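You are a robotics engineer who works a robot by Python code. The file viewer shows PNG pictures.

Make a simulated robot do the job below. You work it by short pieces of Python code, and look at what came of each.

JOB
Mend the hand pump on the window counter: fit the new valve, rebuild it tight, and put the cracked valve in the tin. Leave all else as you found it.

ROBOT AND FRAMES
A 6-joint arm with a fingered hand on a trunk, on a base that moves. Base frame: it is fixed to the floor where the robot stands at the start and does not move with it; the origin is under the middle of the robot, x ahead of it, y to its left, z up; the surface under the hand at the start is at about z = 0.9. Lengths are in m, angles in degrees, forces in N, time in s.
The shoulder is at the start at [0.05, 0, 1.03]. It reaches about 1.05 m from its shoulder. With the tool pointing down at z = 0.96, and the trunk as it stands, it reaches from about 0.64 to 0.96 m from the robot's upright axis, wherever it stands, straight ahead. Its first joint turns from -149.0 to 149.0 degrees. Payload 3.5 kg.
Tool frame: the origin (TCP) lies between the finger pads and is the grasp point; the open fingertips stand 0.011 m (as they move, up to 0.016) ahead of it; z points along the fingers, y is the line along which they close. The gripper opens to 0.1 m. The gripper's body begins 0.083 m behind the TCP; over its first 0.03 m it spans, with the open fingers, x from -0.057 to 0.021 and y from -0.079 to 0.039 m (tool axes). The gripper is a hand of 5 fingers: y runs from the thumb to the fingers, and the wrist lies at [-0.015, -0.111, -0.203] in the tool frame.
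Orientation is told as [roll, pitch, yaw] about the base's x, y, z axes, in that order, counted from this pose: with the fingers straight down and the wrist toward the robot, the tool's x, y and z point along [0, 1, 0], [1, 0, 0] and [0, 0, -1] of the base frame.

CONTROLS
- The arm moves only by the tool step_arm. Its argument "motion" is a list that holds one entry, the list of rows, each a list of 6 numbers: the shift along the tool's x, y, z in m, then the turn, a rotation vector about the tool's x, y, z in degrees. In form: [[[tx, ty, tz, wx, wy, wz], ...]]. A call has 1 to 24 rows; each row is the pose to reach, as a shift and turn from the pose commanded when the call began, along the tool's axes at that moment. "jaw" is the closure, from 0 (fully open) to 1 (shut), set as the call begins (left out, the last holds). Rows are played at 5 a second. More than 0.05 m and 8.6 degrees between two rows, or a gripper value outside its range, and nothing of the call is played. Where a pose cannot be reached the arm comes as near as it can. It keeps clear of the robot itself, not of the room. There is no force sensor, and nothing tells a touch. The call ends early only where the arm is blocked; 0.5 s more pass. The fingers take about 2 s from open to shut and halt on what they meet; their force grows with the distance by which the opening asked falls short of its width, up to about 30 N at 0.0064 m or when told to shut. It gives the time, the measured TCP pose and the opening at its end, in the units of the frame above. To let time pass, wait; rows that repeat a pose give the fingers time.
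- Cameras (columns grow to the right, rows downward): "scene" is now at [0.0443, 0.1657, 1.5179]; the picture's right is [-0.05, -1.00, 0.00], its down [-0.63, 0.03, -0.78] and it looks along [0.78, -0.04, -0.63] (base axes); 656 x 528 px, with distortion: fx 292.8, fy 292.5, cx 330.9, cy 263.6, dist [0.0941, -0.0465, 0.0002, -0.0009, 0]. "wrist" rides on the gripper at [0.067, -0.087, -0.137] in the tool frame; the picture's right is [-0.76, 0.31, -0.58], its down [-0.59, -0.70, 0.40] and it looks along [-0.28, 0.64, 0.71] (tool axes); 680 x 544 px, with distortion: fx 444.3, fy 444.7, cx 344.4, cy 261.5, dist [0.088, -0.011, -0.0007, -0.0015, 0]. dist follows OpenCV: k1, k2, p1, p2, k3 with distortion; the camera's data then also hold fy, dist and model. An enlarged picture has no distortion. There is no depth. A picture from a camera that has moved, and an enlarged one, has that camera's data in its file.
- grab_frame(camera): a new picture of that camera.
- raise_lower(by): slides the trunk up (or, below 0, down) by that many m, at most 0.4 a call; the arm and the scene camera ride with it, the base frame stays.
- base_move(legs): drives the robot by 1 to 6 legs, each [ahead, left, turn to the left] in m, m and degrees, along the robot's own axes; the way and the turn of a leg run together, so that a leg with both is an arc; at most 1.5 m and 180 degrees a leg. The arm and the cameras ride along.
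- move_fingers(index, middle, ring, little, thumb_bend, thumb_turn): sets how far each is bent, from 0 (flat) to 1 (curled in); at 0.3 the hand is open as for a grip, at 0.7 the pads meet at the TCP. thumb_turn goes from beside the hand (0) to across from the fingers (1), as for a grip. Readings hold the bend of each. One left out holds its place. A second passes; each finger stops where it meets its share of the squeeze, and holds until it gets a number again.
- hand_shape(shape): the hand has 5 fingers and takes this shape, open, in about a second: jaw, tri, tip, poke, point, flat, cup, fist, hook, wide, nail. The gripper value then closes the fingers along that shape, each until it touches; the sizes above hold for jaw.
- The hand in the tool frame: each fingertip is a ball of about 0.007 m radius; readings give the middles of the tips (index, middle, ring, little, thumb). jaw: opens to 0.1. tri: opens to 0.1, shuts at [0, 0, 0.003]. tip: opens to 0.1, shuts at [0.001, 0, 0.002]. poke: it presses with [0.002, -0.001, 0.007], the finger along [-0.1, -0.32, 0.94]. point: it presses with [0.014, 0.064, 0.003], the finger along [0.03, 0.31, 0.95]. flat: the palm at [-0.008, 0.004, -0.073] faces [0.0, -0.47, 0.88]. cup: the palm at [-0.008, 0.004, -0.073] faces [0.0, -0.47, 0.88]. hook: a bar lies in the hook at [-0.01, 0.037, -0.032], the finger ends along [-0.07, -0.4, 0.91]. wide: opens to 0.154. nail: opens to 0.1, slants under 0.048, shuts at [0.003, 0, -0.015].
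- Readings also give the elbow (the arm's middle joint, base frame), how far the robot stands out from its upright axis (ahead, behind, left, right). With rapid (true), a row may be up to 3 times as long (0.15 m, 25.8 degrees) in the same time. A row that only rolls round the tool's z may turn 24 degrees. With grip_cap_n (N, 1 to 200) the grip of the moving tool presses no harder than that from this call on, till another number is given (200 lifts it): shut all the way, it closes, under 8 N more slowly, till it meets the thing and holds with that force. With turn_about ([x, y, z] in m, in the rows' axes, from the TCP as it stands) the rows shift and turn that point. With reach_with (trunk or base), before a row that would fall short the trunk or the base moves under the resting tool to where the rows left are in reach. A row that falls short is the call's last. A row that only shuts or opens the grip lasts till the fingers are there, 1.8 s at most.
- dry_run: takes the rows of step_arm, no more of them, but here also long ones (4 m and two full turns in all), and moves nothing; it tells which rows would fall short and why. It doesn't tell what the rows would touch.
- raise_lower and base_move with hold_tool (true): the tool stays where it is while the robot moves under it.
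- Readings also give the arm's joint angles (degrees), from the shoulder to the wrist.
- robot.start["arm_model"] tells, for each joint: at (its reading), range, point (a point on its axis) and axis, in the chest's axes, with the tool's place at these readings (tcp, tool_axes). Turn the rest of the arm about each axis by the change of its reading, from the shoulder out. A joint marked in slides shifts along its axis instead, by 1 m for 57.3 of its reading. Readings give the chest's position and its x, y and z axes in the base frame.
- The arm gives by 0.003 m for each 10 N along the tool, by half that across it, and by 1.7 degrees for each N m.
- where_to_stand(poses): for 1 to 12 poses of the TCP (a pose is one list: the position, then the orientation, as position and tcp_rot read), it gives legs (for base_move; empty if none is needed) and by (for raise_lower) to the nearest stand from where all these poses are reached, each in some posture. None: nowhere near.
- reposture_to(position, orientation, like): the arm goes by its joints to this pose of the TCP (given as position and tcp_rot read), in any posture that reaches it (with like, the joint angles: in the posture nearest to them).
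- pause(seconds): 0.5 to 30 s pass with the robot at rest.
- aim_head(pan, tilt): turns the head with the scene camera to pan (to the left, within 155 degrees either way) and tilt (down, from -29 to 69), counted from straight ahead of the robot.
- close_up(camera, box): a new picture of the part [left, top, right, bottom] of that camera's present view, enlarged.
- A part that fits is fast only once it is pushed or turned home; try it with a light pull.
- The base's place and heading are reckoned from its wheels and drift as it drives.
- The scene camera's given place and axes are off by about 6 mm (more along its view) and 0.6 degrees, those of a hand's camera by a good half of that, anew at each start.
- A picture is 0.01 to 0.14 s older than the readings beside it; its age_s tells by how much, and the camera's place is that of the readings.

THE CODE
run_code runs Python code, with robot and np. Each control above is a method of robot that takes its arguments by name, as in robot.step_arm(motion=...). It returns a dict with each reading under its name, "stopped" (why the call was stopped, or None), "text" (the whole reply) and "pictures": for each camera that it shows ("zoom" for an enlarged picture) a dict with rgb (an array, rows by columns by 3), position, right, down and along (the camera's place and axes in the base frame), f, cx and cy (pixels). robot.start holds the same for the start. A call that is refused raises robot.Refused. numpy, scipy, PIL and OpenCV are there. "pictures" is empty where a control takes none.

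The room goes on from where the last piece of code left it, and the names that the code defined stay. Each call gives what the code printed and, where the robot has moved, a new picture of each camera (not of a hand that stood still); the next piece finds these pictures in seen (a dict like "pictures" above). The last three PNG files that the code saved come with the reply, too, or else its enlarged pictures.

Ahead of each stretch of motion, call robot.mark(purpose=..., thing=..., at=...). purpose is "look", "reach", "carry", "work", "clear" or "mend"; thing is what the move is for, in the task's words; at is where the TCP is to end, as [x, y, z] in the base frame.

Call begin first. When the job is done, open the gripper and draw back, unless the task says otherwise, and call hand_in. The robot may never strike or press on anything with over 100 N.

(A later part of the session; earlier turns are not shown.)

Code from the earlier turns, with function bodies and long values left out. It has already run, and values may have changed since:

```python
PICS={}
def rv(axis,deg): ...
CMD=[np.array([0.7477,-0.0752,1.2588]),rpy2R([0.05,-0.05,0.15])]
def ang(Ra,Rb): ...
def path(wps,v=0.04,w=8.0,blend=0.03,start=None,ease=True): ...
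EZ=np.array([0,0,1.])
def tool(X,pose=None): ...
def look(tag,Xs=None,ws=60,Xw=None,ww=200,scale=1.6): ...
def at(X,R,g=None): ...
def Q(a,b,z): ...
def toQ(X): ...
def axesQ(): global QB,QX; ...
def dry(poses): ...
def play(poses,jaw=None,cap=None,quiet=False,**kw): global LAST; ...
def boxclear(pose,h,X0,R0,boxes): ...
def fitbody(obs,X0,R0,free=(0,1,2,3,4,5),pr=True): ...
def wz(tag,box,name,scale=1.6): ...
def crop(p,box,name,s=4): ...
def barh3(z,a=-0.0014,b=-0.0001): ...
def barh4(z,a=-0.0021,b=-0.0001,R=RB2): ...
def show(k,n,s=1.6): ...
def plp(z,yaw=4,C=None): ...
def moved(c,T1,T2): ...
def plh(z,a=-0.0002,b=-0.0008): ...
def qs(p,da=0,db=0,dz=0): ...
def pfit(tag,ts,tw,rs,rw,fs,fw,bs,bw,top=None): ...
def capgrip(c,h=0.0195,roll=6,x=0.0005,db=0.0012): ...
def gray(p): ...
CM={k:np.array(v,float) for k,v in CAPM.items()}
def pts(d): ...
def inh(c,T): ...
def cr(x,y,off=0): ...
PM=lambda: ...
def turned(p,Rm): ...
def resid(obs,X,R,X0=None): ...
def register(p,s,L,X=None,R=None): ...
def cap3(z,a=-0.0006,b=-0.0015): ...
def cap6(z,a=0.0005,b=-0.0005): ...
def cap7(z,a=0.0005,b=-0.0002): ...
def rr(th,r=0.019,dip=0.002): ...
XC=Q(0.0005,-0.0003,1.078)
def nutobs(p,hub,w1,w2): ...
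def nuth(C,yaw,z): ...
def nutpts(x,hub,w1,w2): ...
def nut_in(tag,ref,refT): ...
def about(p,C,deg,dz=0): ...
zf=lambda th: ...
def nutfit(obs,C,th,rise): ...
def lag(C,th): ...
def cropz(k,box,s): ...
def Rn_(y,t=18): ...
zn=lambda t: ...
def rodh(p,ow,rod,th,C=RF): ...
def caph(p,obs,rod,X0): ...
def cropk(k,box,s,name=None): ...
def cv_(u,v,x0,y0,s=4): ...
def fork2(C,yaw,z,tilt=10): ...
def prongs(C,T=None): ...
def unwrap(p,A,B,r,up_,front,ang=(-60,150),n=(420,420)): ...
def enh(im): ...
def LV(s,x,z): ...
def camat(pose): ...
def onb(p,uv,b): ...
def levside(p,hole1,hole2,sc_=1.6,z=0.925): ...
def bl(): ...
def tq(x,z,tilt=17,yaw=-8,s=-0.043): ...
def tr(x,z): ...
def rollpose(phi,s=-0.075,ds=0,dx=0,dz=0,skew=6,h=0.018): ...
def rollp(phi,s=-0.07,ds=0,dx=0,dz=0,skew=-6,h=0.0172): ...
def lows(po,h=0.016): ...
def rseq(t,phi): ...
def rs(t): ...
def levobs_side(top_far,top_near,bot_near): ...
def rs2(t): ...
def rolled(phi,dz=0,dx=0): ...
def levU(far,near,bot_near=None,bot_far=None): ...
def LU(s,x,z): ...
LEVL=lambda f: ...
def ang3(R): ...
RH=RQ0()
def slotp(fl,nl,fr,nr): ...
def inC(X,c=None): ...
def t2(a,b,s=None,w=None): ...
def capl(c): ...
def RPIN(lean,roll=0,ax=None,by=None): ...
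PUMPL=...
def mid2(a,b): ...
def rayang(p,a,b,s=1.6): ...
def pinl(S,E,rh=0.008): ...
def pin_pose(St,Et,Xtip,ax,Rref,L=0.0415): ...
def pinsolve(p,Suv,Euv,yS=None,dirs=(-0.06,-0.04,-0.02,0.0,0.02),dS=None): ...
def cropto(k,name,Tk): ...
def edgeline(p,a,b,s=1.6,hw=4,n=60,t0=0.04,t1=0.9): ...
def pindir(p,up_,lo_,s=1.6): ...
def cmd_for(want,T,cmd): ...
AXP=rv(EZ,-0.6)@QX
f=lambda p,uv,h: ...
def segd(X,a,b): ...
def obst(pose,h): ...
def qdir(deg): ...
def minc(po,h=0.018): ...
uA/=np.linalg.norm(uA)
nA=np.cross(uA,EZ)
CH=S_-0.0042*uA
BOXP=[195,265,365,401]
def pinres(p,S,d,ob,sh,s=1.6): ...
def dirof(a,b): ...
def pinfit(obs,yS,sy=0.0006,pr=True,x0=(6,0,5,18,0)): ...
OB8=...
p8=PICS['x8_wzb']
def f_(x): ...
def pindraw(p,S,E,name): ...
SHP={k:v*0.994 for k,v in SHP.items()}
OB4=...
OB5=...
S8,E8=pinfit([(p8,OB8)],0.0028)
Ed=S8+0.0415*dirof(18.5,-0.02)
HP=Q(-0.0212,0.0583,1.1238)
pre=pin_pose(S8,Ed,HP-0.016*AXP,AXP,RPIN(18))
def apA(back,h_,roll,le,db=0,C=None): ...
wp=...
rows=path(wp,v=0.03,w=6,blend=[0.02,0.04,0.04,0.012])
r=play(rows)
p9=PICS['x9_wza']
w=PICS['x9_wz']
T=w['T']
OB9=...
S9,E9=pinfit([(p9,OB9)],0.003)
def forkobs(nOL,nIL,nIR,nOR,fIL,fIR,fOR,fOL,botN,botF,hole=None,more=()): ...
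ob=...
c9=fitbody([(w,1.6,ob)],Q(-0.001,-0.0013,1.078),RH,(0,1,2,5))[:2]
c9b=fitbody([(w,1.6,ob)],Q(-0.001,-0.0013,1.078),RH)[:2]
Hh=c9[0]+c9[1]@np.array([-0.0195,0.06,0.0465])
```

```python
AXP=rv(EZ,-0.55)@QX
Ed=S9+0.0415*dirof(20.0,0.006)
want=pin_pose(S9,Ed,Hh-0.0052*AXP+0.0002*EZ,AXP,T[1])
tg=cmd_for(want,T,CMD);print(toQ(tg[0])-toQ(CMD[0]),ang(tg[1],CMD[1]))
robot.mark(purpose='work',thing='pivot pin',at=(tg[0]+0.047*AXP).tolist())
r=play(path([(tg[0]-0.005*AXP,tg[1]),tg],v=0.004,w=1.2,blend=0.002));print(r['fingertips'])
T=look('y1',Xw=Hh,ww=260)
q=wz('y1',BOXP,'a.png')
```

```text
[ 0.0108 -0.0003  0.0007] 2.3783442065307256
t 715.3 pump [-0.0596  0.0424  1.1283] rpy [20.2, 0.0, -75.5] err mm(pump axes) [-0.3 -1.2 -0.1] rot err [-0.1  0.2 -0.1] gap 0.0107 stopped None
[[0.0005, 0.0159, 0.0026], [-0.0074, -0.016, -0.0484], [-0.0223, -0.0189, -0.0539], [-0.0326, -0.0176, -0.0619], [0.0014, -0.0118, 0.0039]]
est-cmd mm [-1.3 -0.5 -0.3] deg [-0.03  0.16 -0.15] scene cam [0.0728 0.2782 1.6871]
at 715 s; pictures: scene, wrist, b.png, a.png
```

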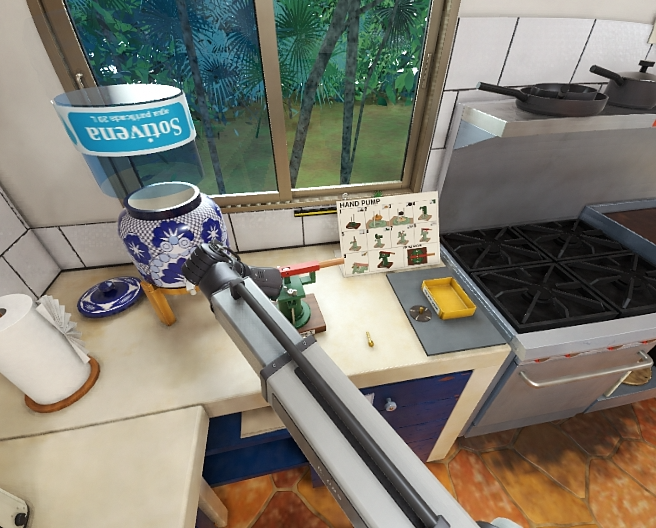

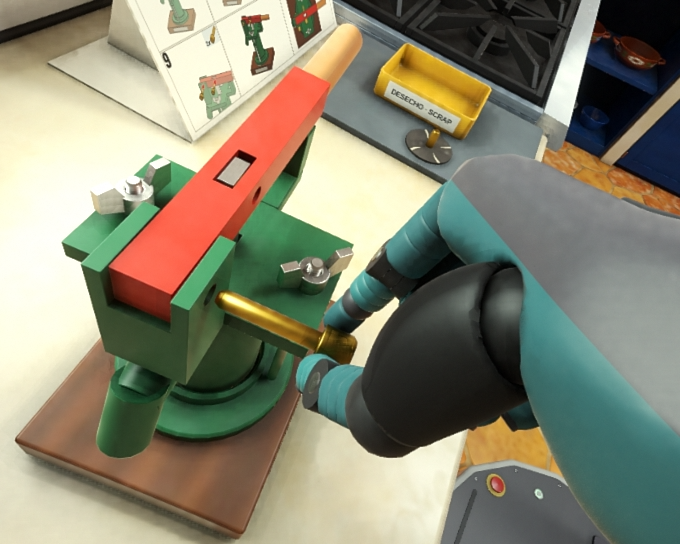

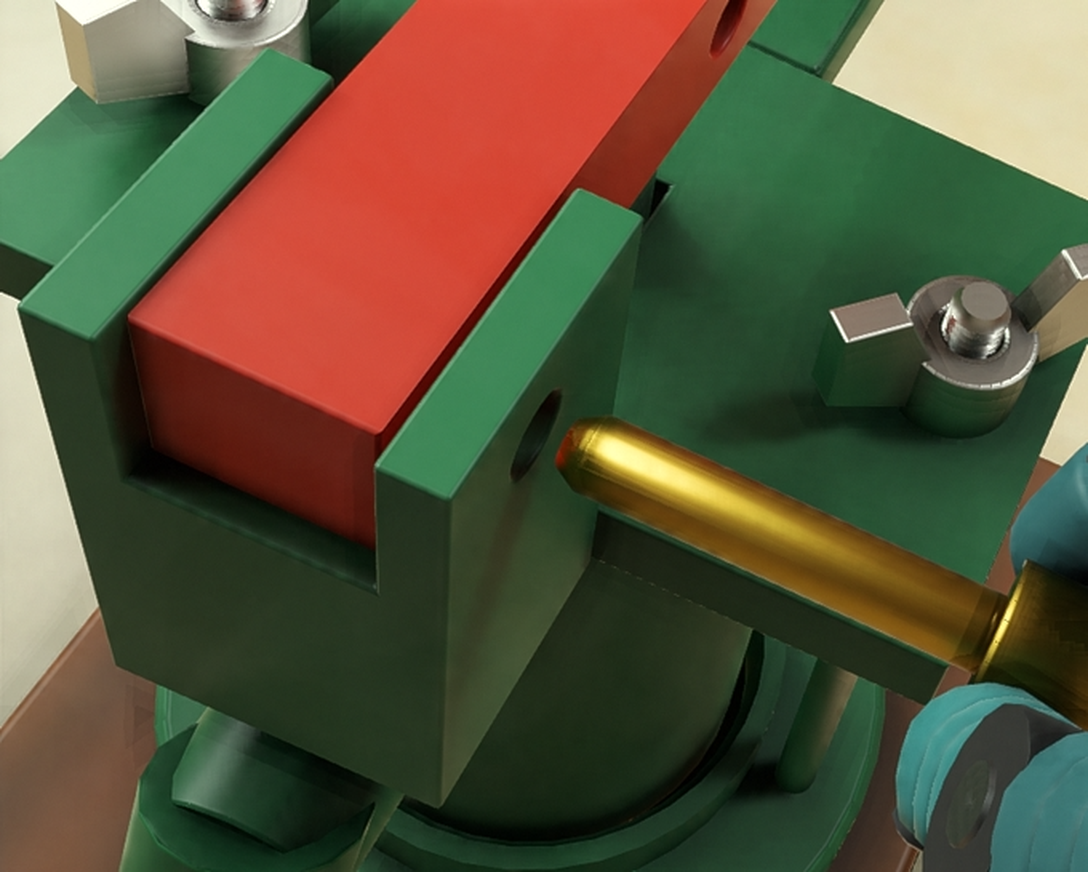

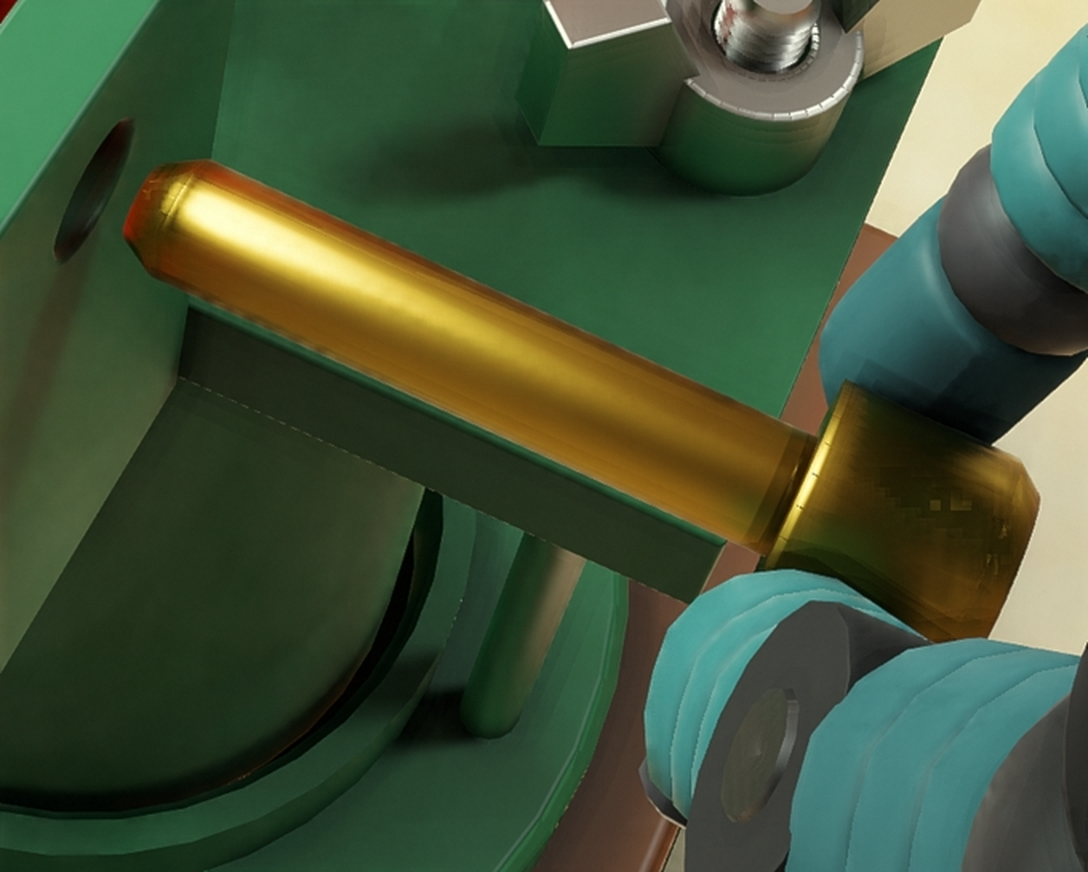

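```python
w=PICS['y1_wz'];T=w['T']
ob=forkobs((450,501),(375,466),(578,187),(642,217),(94,338),(334,79),(269,47),(18,305),(440,808),(116,664),(536,436),[('p',CM['NLb'],(928,706)),('p',(-0.0195,0.0402,-0.012),(591,558))])
c9=fitbody([(w,1.6,ob)],Q(-0.001,-0.0013,1.078),RH,(0,1,2,5))[:2]
Hh=c9[0]+c9[1]@np.array([-0.0195,0.06,0.0465]);print('hole',toQ(Hh))
OB9.update(tip_u=(159,165),ch_u=(211,160),ch_l=(152,277))
S9,E9=pinfit([(PICS['y1_wza'],OB9)],0.003)
print('tip - hole',(toQ(T[0]+T[1]@E9)-toQ(Hh)).round(4))
```

```text
Q [-0.0027 -0.0025  1.0774] P [ 0.0199 -0.0106  1.0774] rot about a,b,z (Q) [ 0.    0.   -0.59] res mm max/rms 0.64 0.29
hole [-0.0215  0.0577  1.1239]
S [0.0042 0.0037 0.0061] E [0.0432 0.0038 0.02  ] pitch in tool 19.6 +-0.4 dy 0.003 rms mm 0.086 | E in Q [-0.0276  0.0576  1.1243] S z 1.1238 yaw -0.6 pitch 0.6
tip - hole [-0.006  -0.0001  0.0004]
at 715 s; pictures: none, as the robot has not moved
```

```python
p0=(CMD[0].copy(),CMD[1].copy())
r=play([(p0[0]+x*AXP,p0[1]) for x in (0.0015,0.0035,0.0055)]);print(r['fingertips'])
T=look('y2')
q=wz('y2',BOXP,'a.png')
```

```text
t 716.3 pump [-0.0534  0.0441  1.1276] rpy [20.2, 0.0, -75.5] err mm(pump axes) [ 0.4 -0.2 -0.8] rot err [-0.1  0.2 -0.1] gap 0.0107 stopped None
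[[0.0005, 0.0159, 0.0026], [-0.0074, -0.016, -0.0484], [-0.0223, -0.0189, -0.0539], [-0.0326, -0.0176, -0.0619], [0.0014, -0.0118, 0.0039]]
est-cmd mm [ 0.2  0.4 -0.5] deg [-0.04  0.17 -0.13] scene cam [0.0729 0.2782 1.6871]
at 716 s; pictures: scene, wrist, a.png
```

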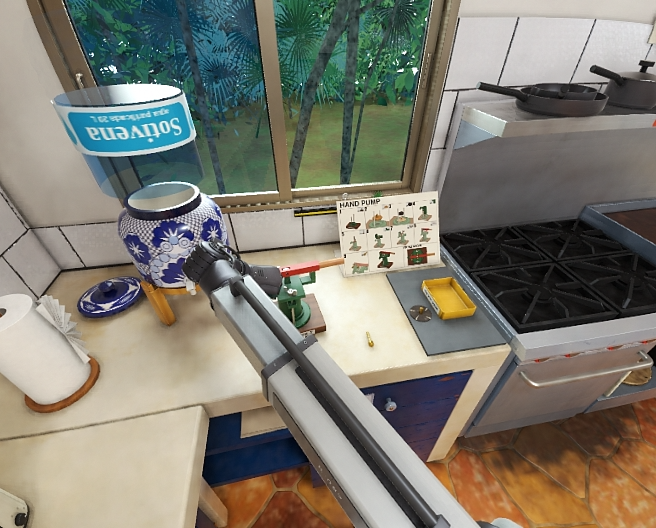

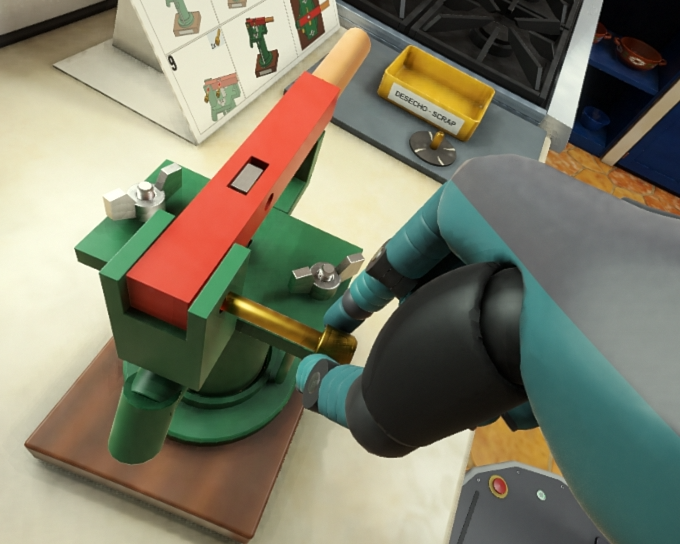

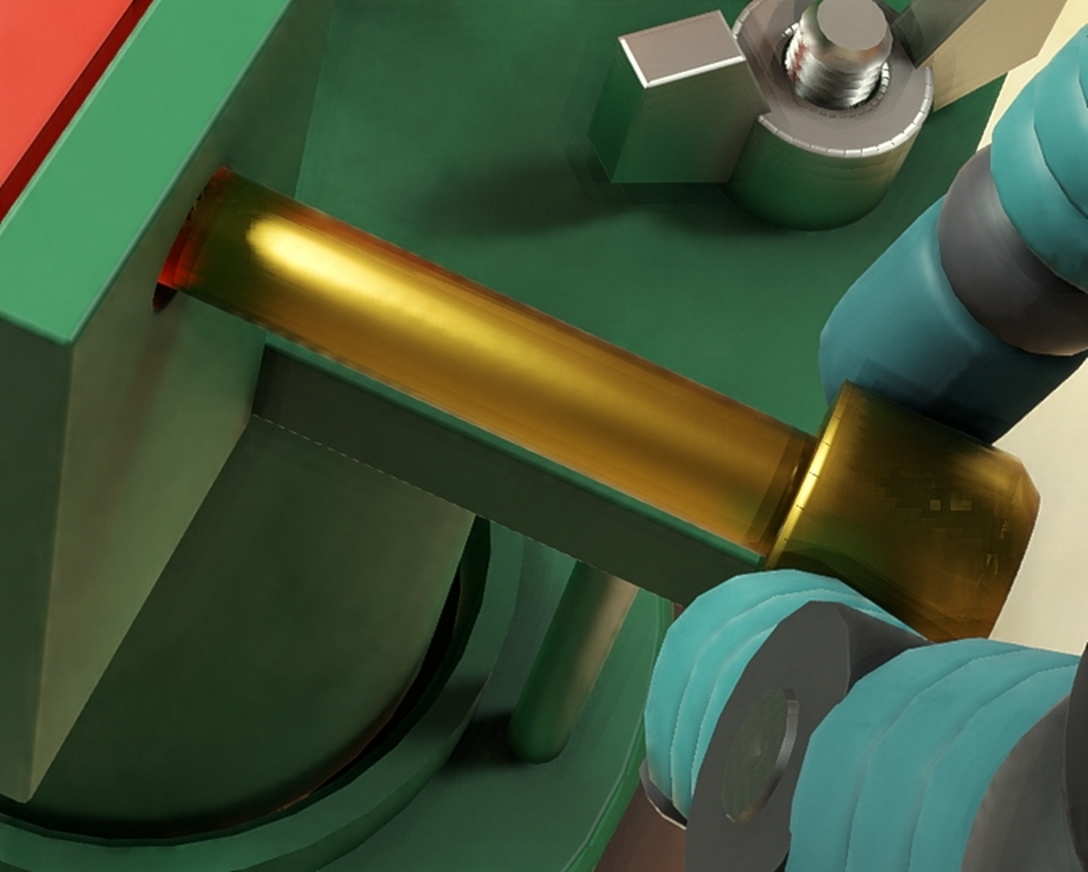

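```python
p0=(CMD[0].copy(),CMD[1].copy())
sh=0.0004*QB-0.0003*EZ
r=play([(p0[0]+x*AXP+sh,p0[1]) for x in (0.002,0.0045,0.0065,0.008)]);print(r['fingertips'])
T=look('y3')
q=wz('y3',BOXP,'a.png')
```

```text
t 717.5 pump [-0.0457  0.0473  1.1273] rpy [20.2, 0.0, -75.6] err mm(pump axes) [ 0.3  1.6 -0.8] rot err [-0.1  0.2 -0.2] gap 0.0121 stopped None
[[-0.0003, 0.0154, 0.0031], [-0.0074, -0.016, -0.0484], [-0.0223, -0.0189, -0.0539], [-0.0326, -0.0176, -0.0619], [0.0007, -0.0099, 0.0032]]
est-cmd mm [-0.2  1.1 -1.2] deg [-0.03  0.14 -0.19] scene cam [0.0729 0.2782 1.6871]
at 718 s; pictures: scene, wrist, a.png
```

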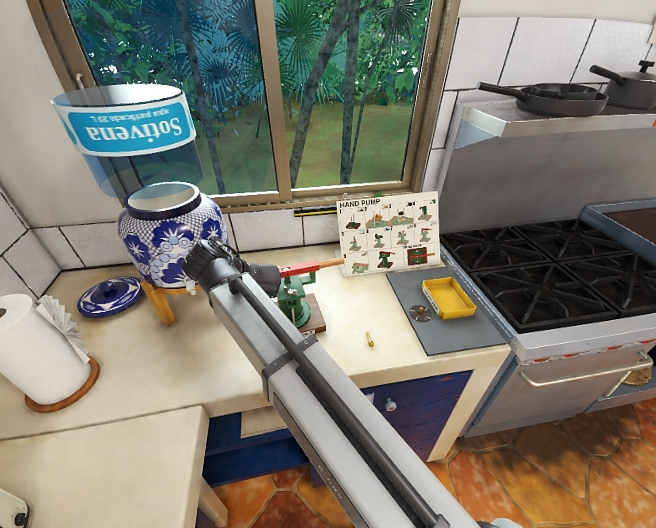

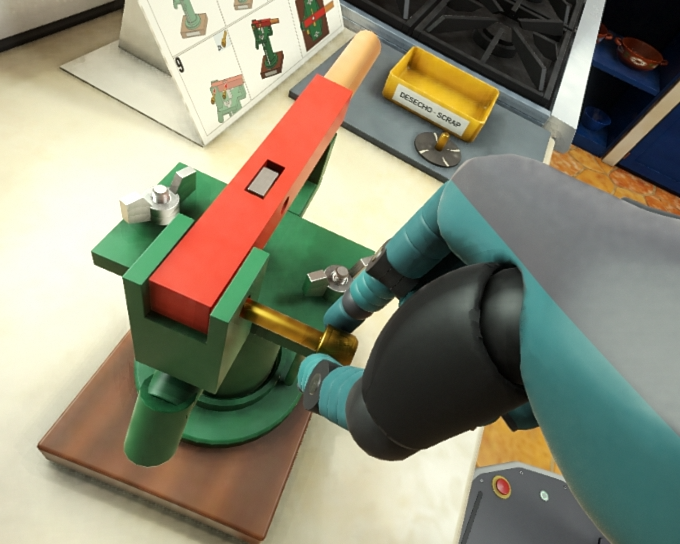

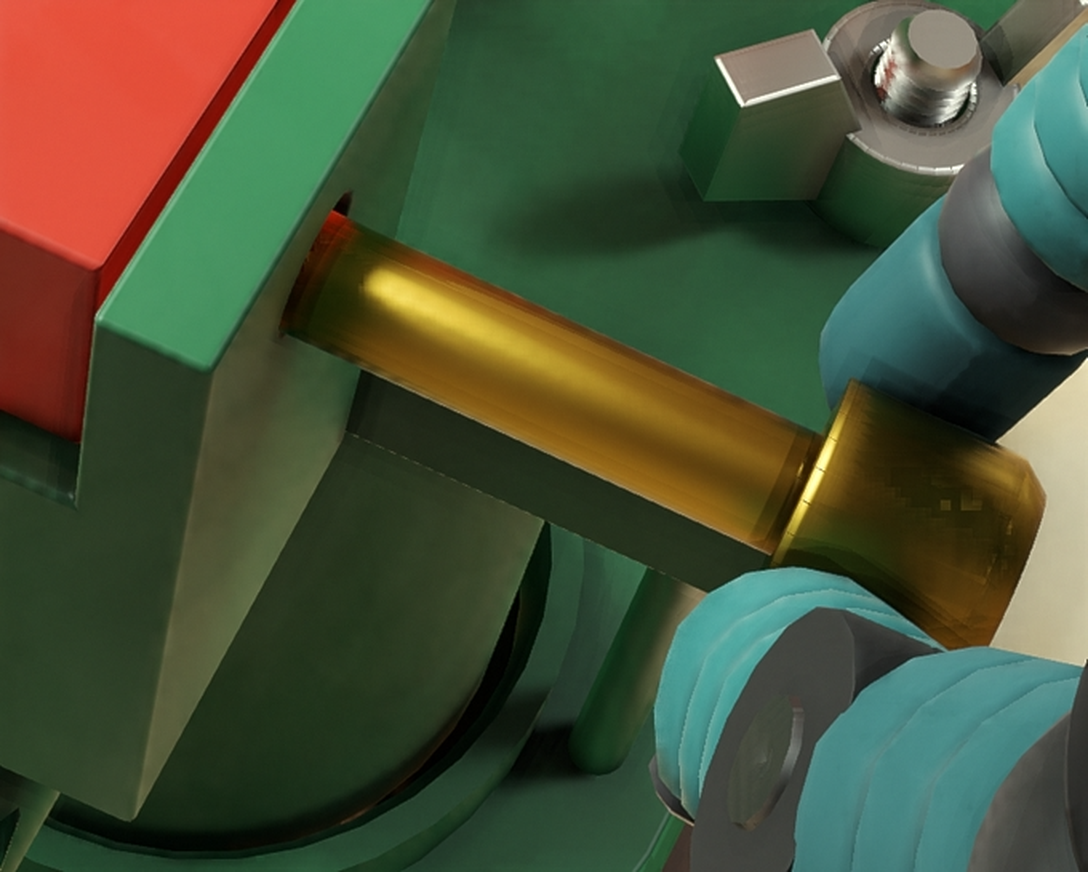

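```python
p0=(CMD[0].copy(),CMD[1].copy())
sh=-0.0007*QB+0.0004*EZ
r=play([(p0[0]+x*AXP+sh,p0[1]) for x in (0.002,0.005,0.008,0.0105)]);print(r['fingertips'])
T=look('y4')
q=wz('y4',BOXP,'a.png')
```

```text
t 718.6 pump [-0.0353  0.0469  1.128 ] rpy [20.2, 0.0, -75.6] err mm(pump axes) [ 0.2  0.6 -0.5] rot err [-0.1  0.2 -0.2] gap 0.0123 stopped None
[[-0.0003, 0.0154, 0.0031], [-0.0077, -0.0146, -0.0482], [-0.0223, -0.0189, -0.0539], [-0.0326, -0.0176, -0.0619], [-0.0002, -0.0099, 0.0029]]
est-cmd mm [-0.8  0.5  0.1] deg [-0.07  0.14 -0.21] scene cam [0.0729 0.2782 1.6871]
at 719 s; pictures: scene, wrist, a.png
```

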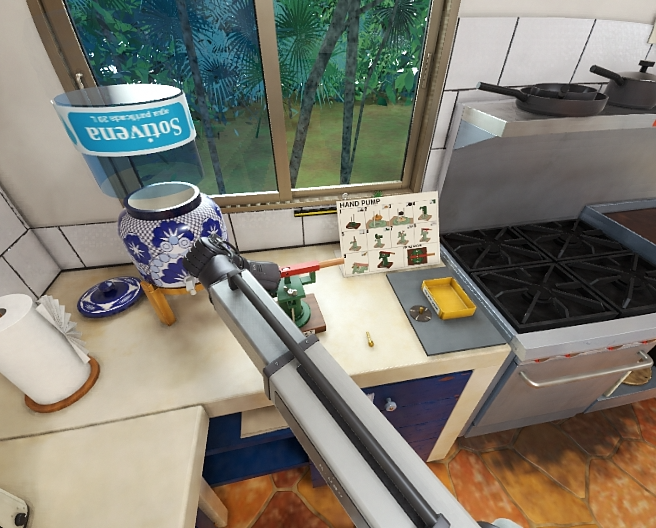

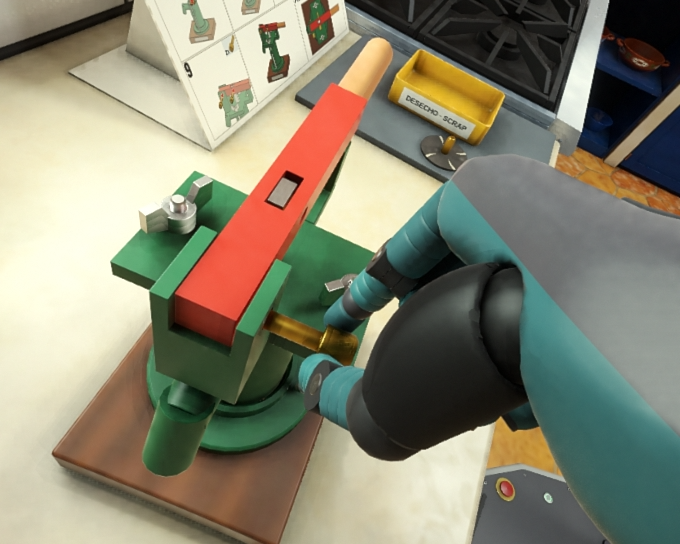

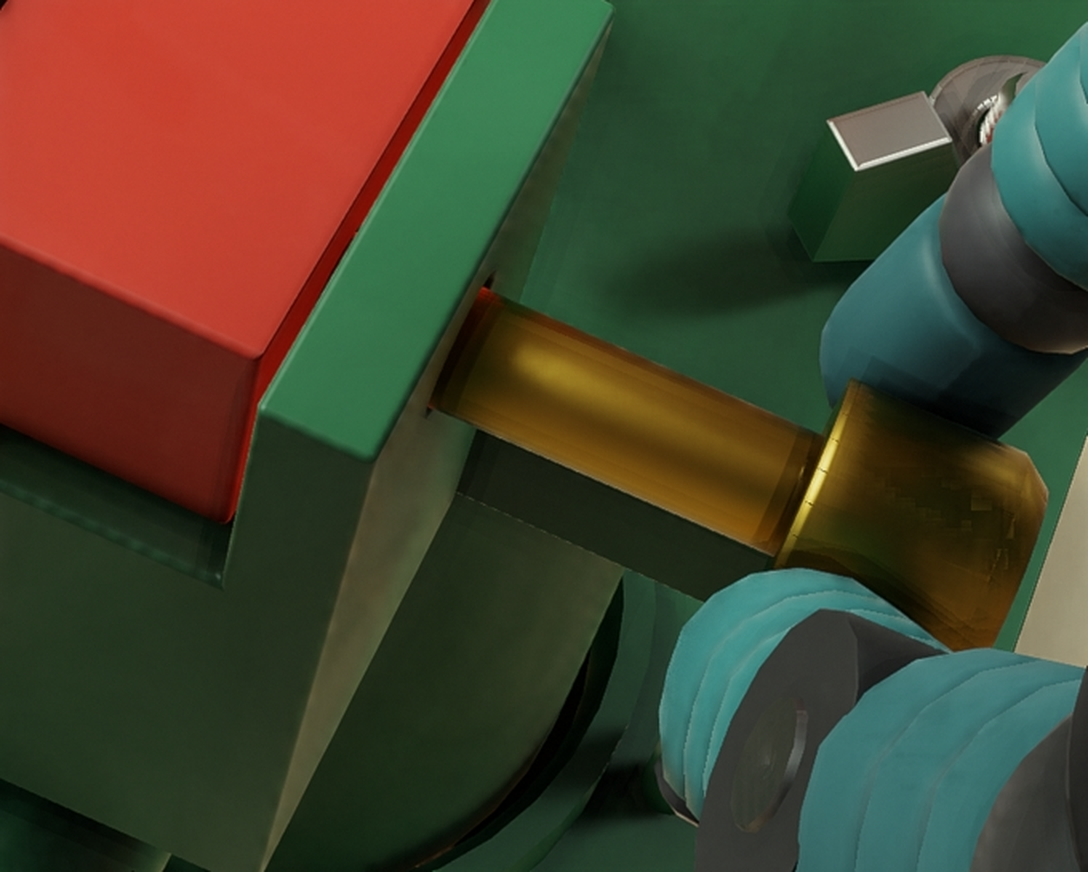

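```python
p0=(CMD[0].copy(),CMD[1].copy())
sh=-0.0002*QB+0.0002*EZ
r=play([(p0[0]+x*AXP+sh,p0[1]) for x in (0.003,0.007,0.010,0.0125,0.015,0.017)]);print(r['fingertips'])
T=look('y5')
q=wz('y5',BOXP,'a.png')
```

```text
t 720.4 pump [-0.0188  0.048   1.1292] rpy [20.2, 0.1, -75.6] err mm(pump axes) [-0.2 -0.3  0.5] rot err [ 0.   0.2 -0.2] gap 0.0122 stopped None
[[-0.0003, 0.0154, 0.0031], [-0.0077, -0.0146, -0.0482], [-0.0231, -0.0185, -0.0556], [-0.0326, -0.0176, -0.0619], [-0.0002, -0.0099, 0.0029]]
est-cmd mm [-1.2 -0.1  0.1] deg [ 0.03  0.13 -0.21] scene cam [0.073  0.2783 1.6871]
at 720 s; pictures: scene, wrist, a.png
```

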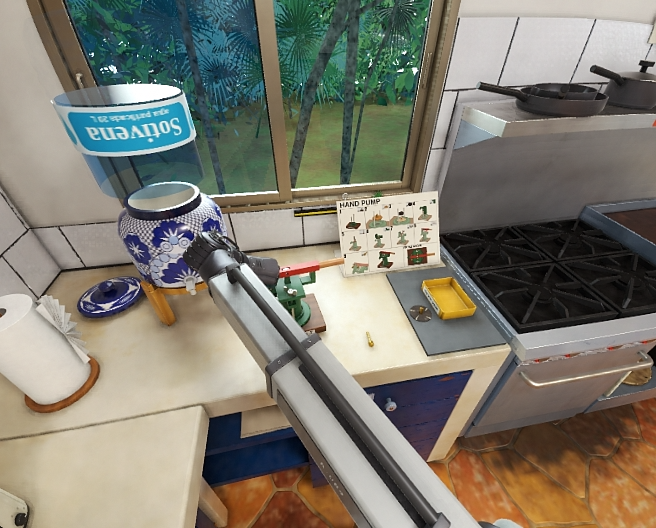

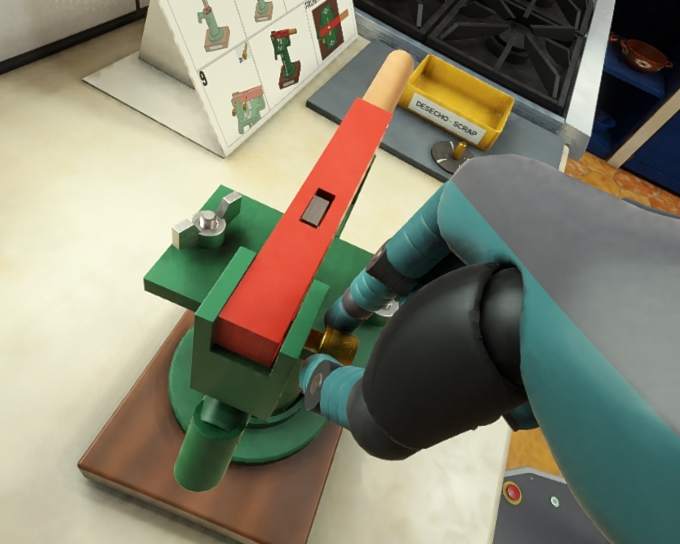

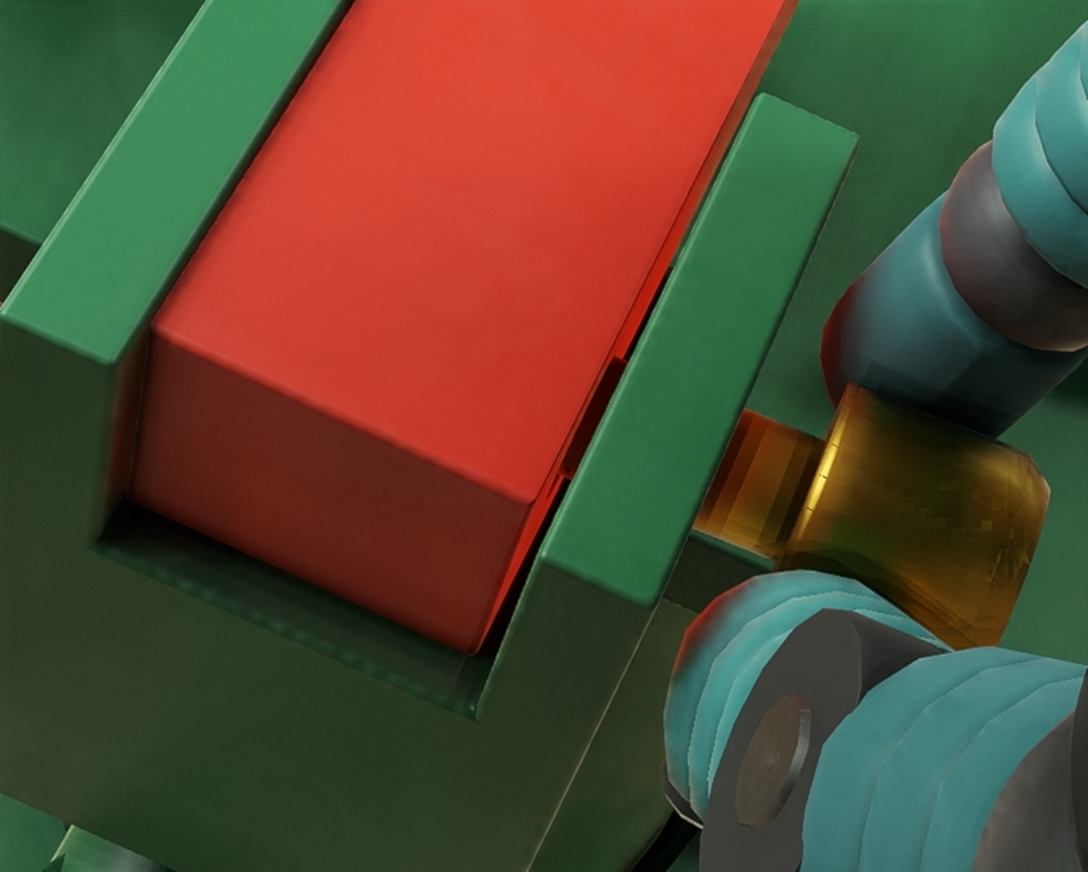

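```python
print([k for k in list(PICS)[:60]])
show('s2_top','a.png');show('g2_wz','b.png');show('g1_wz','c.png')
```

```text
['s0_pump', 's0_floor', 's1', 's1_top', 's1_bot', 's1_mat', 's1_w', 's2', 's2_top', 's2_bot', 's2_mat', 's2_w', 'p1_s', 'p1_w', 'p1_sz', 'p1_wz', 'p1_tips', 'p1_sheet', 'g1_s', 'g1_w', 'g1_sz', 'g1_wz', 'g1c_s', 'g1c_w', 'g1c_sz', 'g1c_wz', 'g1d_s', 'g1d_w', 'g1d_sz', 'g1d_wz', 'g1e_s', 'g1e_w', 'g1e_sz', 'g1e_wz', 'g1f_s', 'g1f_w', 'g1f_sz', 'g1f_wz', 'g1g_s', 'g1g_w', 'g1g_sz', 'g1g_wz', 'g1h_s', 'g1h_w', 'g1h_sz', 'g1h_wz', 'g1i_s', 'g1i_w', 'g1i_sz', 'g1i_wz', 'g1j_s', 'g1j_w', 'g1j_sz', 'g1j_wz', 'l1_s', 'l1_w', 'l1_sz', 'l1_wz', 'r1_top', 'r1_bot']
at 720 s; pictures: a.png, b.png, c.png
```

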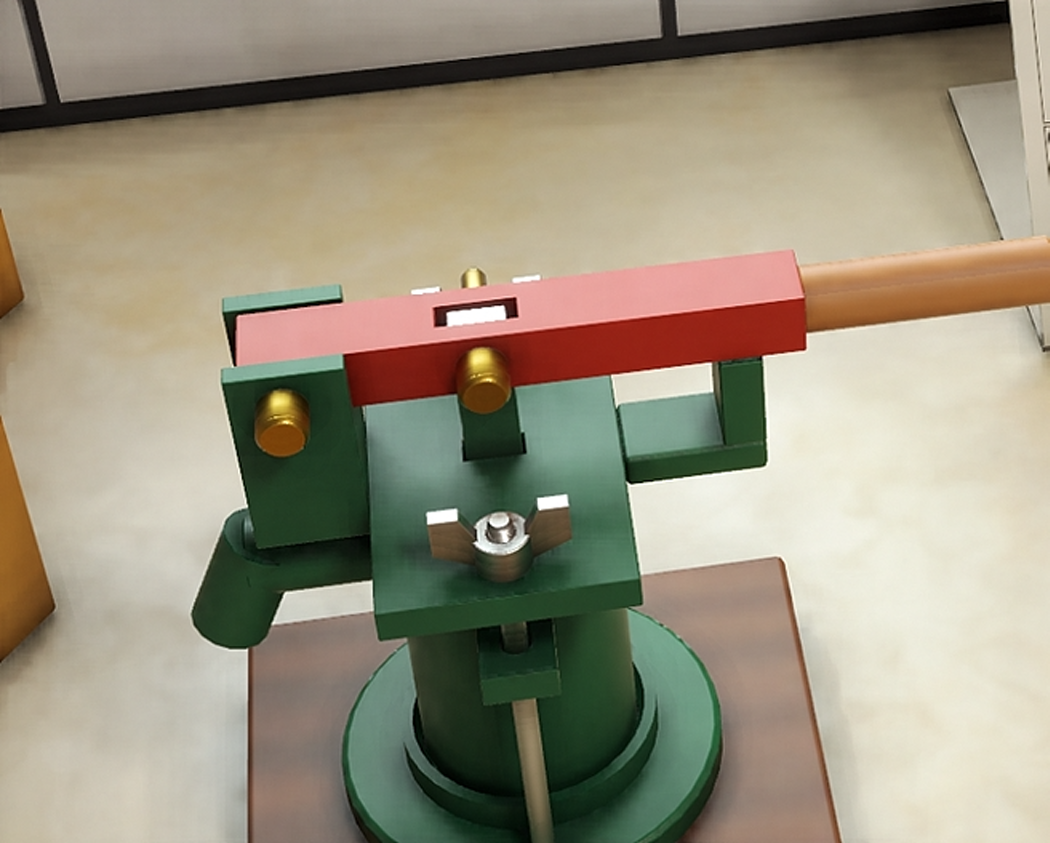

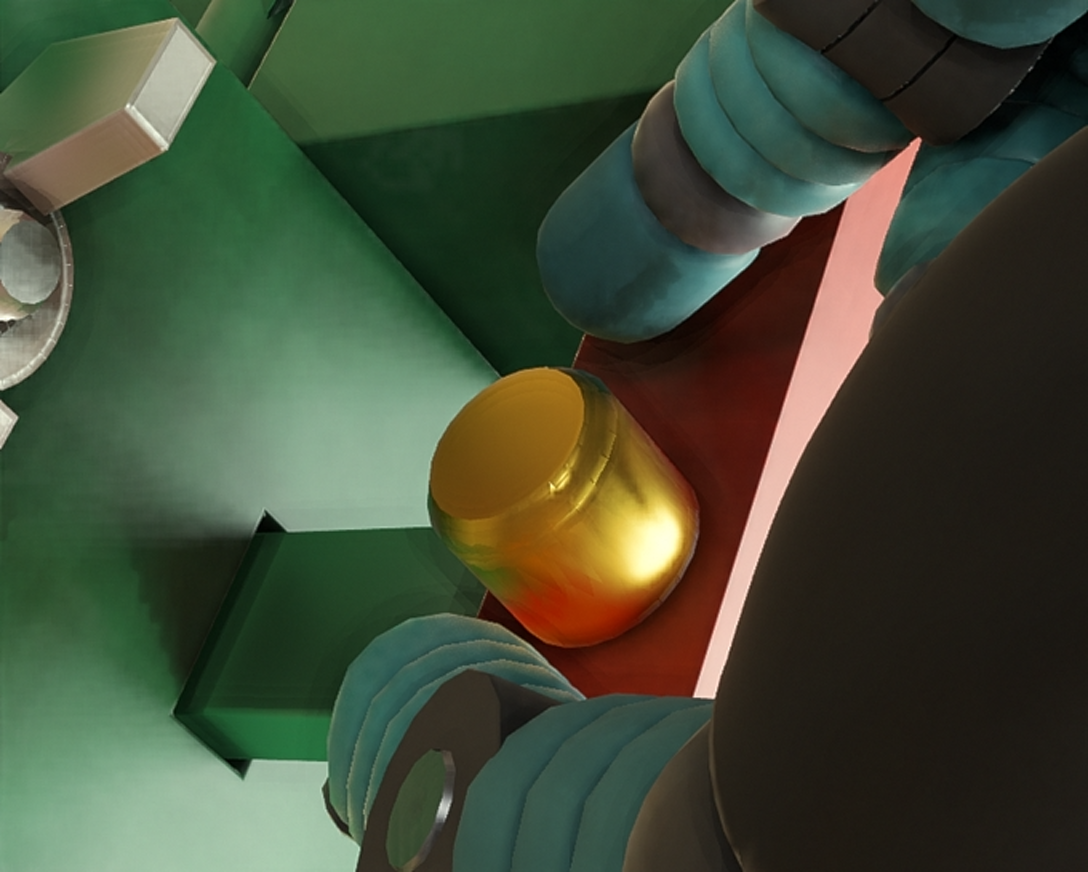

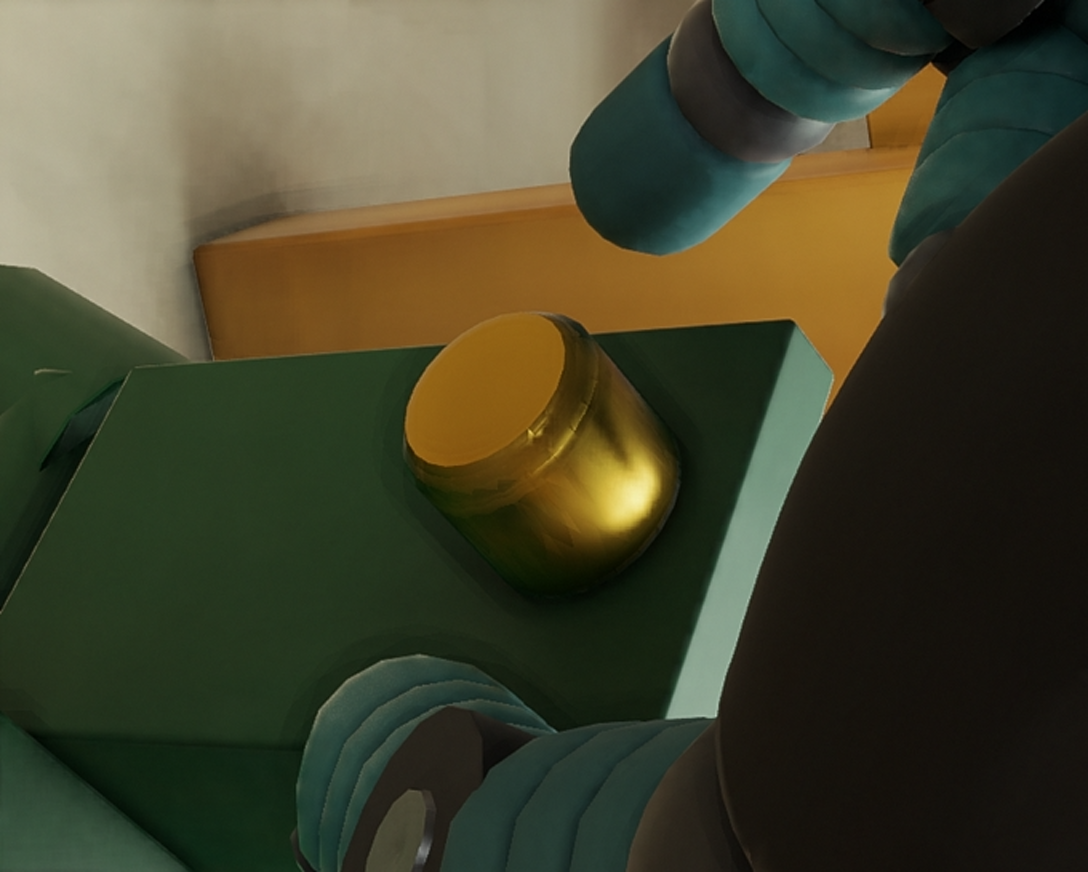

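```python
p0=(CMD[0].copy(),CMD[1].copy())
r=play([p0]*3+[(p0[0]-x*AXP,p0[1]) for x in (0.004,0.011,0.018,0.021)],jaw=0.72,quiet=True);print(r['fingertips'])
pb=(p0[0]-0.021*AXP-0.0013*EZ-0.0012*QB,p0[1])
r=play([pb]*4,jaw=1.0,cap=5);print(r['fingertips'])
T=look('y6');q=wz('y6',[215,250,385,386],'a.png')
r=play([(pb[0]+x*AXP,pb[1]) for x in (0.002,0.0045,0.007,0.009,0.0105,0.0115)]);print(r['fingertips'])
T=look('y7');q=wz('y7',[215,250,385,386],'b.png')
```

```text
[[0.0001, 0.0204, 0.0041], [-0.0094, -0.0115, -0.0327], [-0.0248, -0.0169, -0.0411], [-0.0323, -0.0158, -0.049], [-0.0002, -0.0221, 0.0033]]
t 724.5 pump [-0.0405  0.0449  1.1273] rpy [20.2, 0.0, -75.7] err mm(pump axes) [-1.3  0.5 -0.1] rot err [-0.1  0.2 -0.3] gap 0.0197 stopped None
[[0.0006, 0.0171, 0.003], [-0.0094, -0.0115, -0.0327], [-0.0248, -0.0169, -0.0411], [-0.0323, -0.0158, -0.049], [0.0, -0.009, 0.0031]]
est-cmd mm [-1.8  1.  -0.4] deg [-0.01  0.14 -0.27] scene cam [0.0729 0.2782 1.6871]
t 728.4 pump [-0.0289  0.0476  1.1289] rpy [20.2, 0.1, -75.7] err mm(pump axes) [-1.1  1.6  1.5] rot err [ 0.   0.2 -0.3] gap 0.0135 stopped None
[[0.0006, 0.0134, 0.0033], [-0.0095, -0.0117, -0.0372], [-0.0229, -0.0186, -0.0526], [-0.0322, -0.0165, -0.061], [0.0001, -0.0001, 0.0003]]
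est-cmd mm [-1.3  1.3  1.2] deg [-0.01  0.14 -0.27] scene cam [0.0725 0.2782 1.6871]
at 730 s; pictures: scene, wrist, a.png, b.png
```

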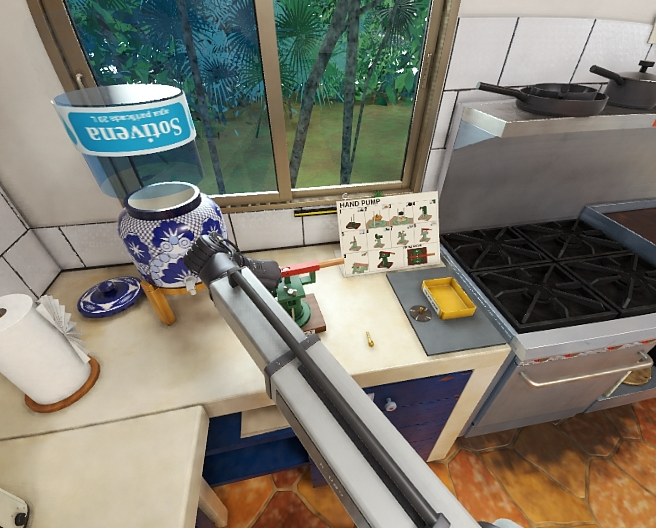

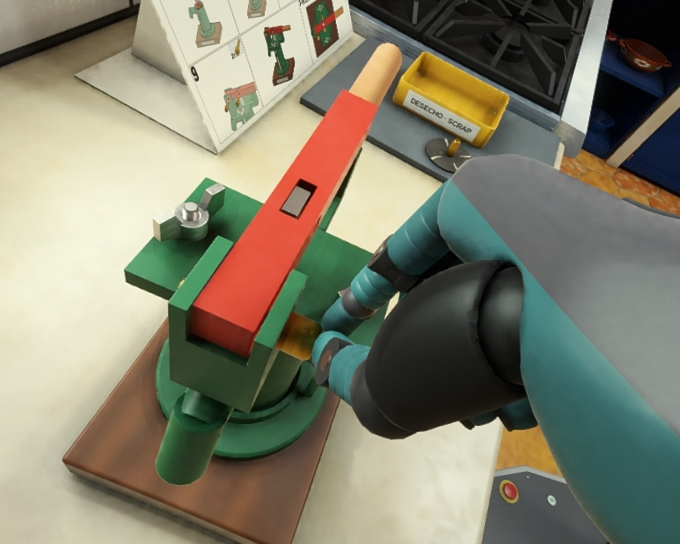

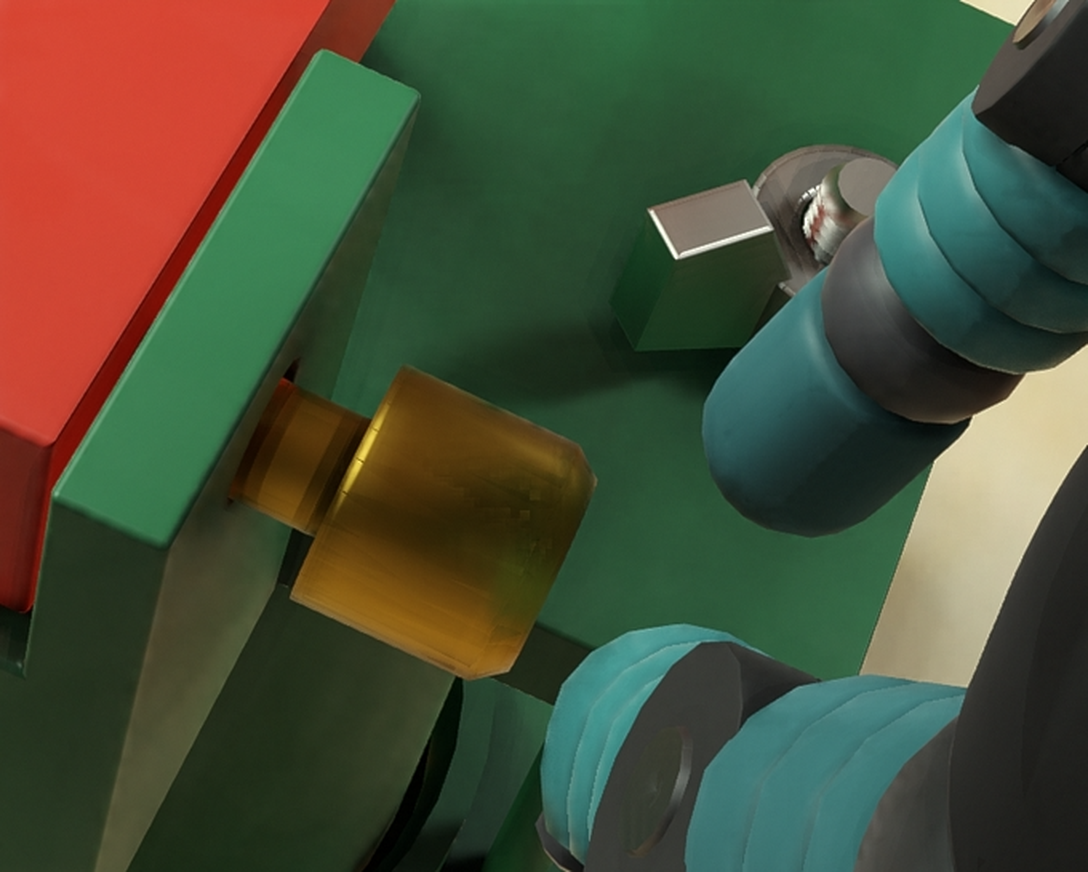

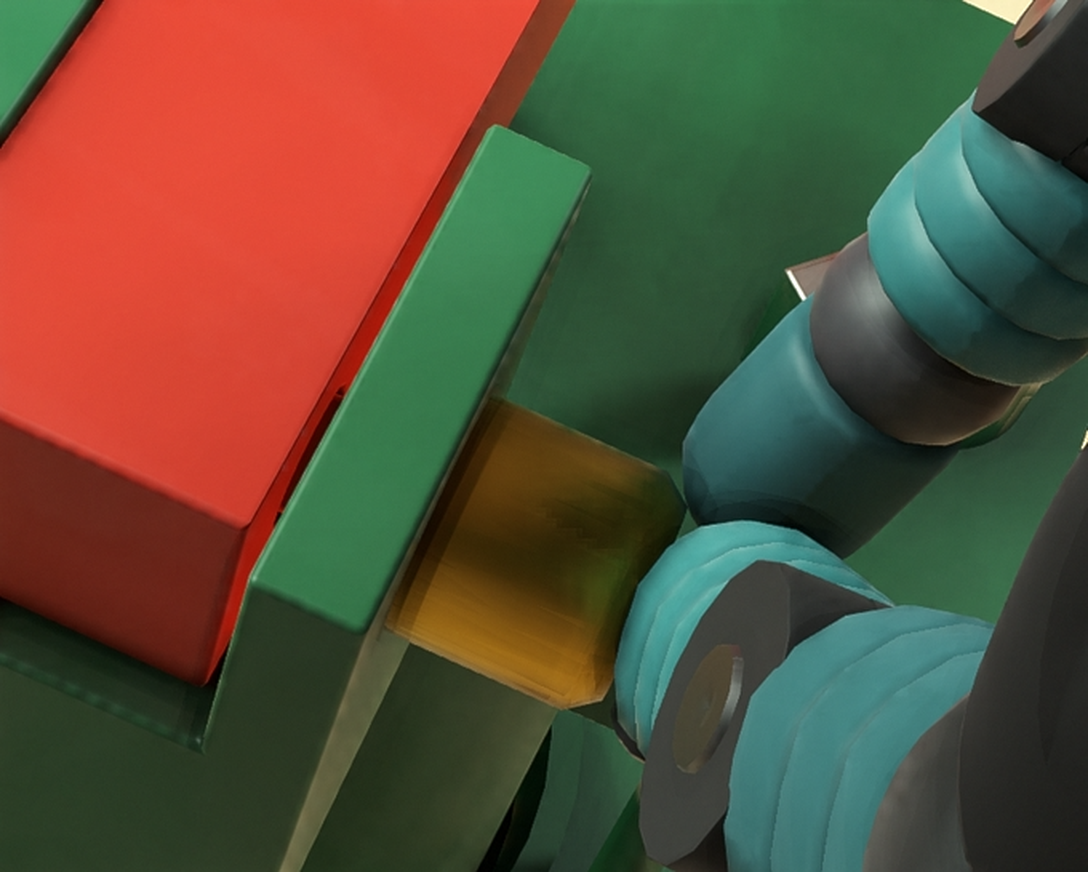

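```python
p0=(CMD[0].copy(),CMD[1].copy())
r=play([(p0[0]+x*AXP,p0[1]) for x in (0.001,0.002,0.003,0.003)]);print(r['fingertips'])
T=look('y8');q=wz('y8',[215,250,385,386],'b.png')
```

```text
t 732.8 pump [-0.0262  0.0478  1.1271] rpy [20.2, 0.0, -75.7] err mm(pump axes) [-1.3  1.5 -0.3] rot err [-0.1  0.2 -0.3] gap 0.0134 stopped None
[[0.0006, 0.0134, 0.0033], [-0.0093, -0.0098, -0.0399], [-0.0229, -0.0186, -0.0526], [-0.0322, -0.0165, -0.061], [-0.0009, 0.0003, 0.0006]]
est-cmd mm [-2.1  1.2  0.1] deg [-0.04  0.17 -0.25] scene cam [0.0718 0.278  1.6872]
at 733 s; pictures: scene, wrist, b.png
```

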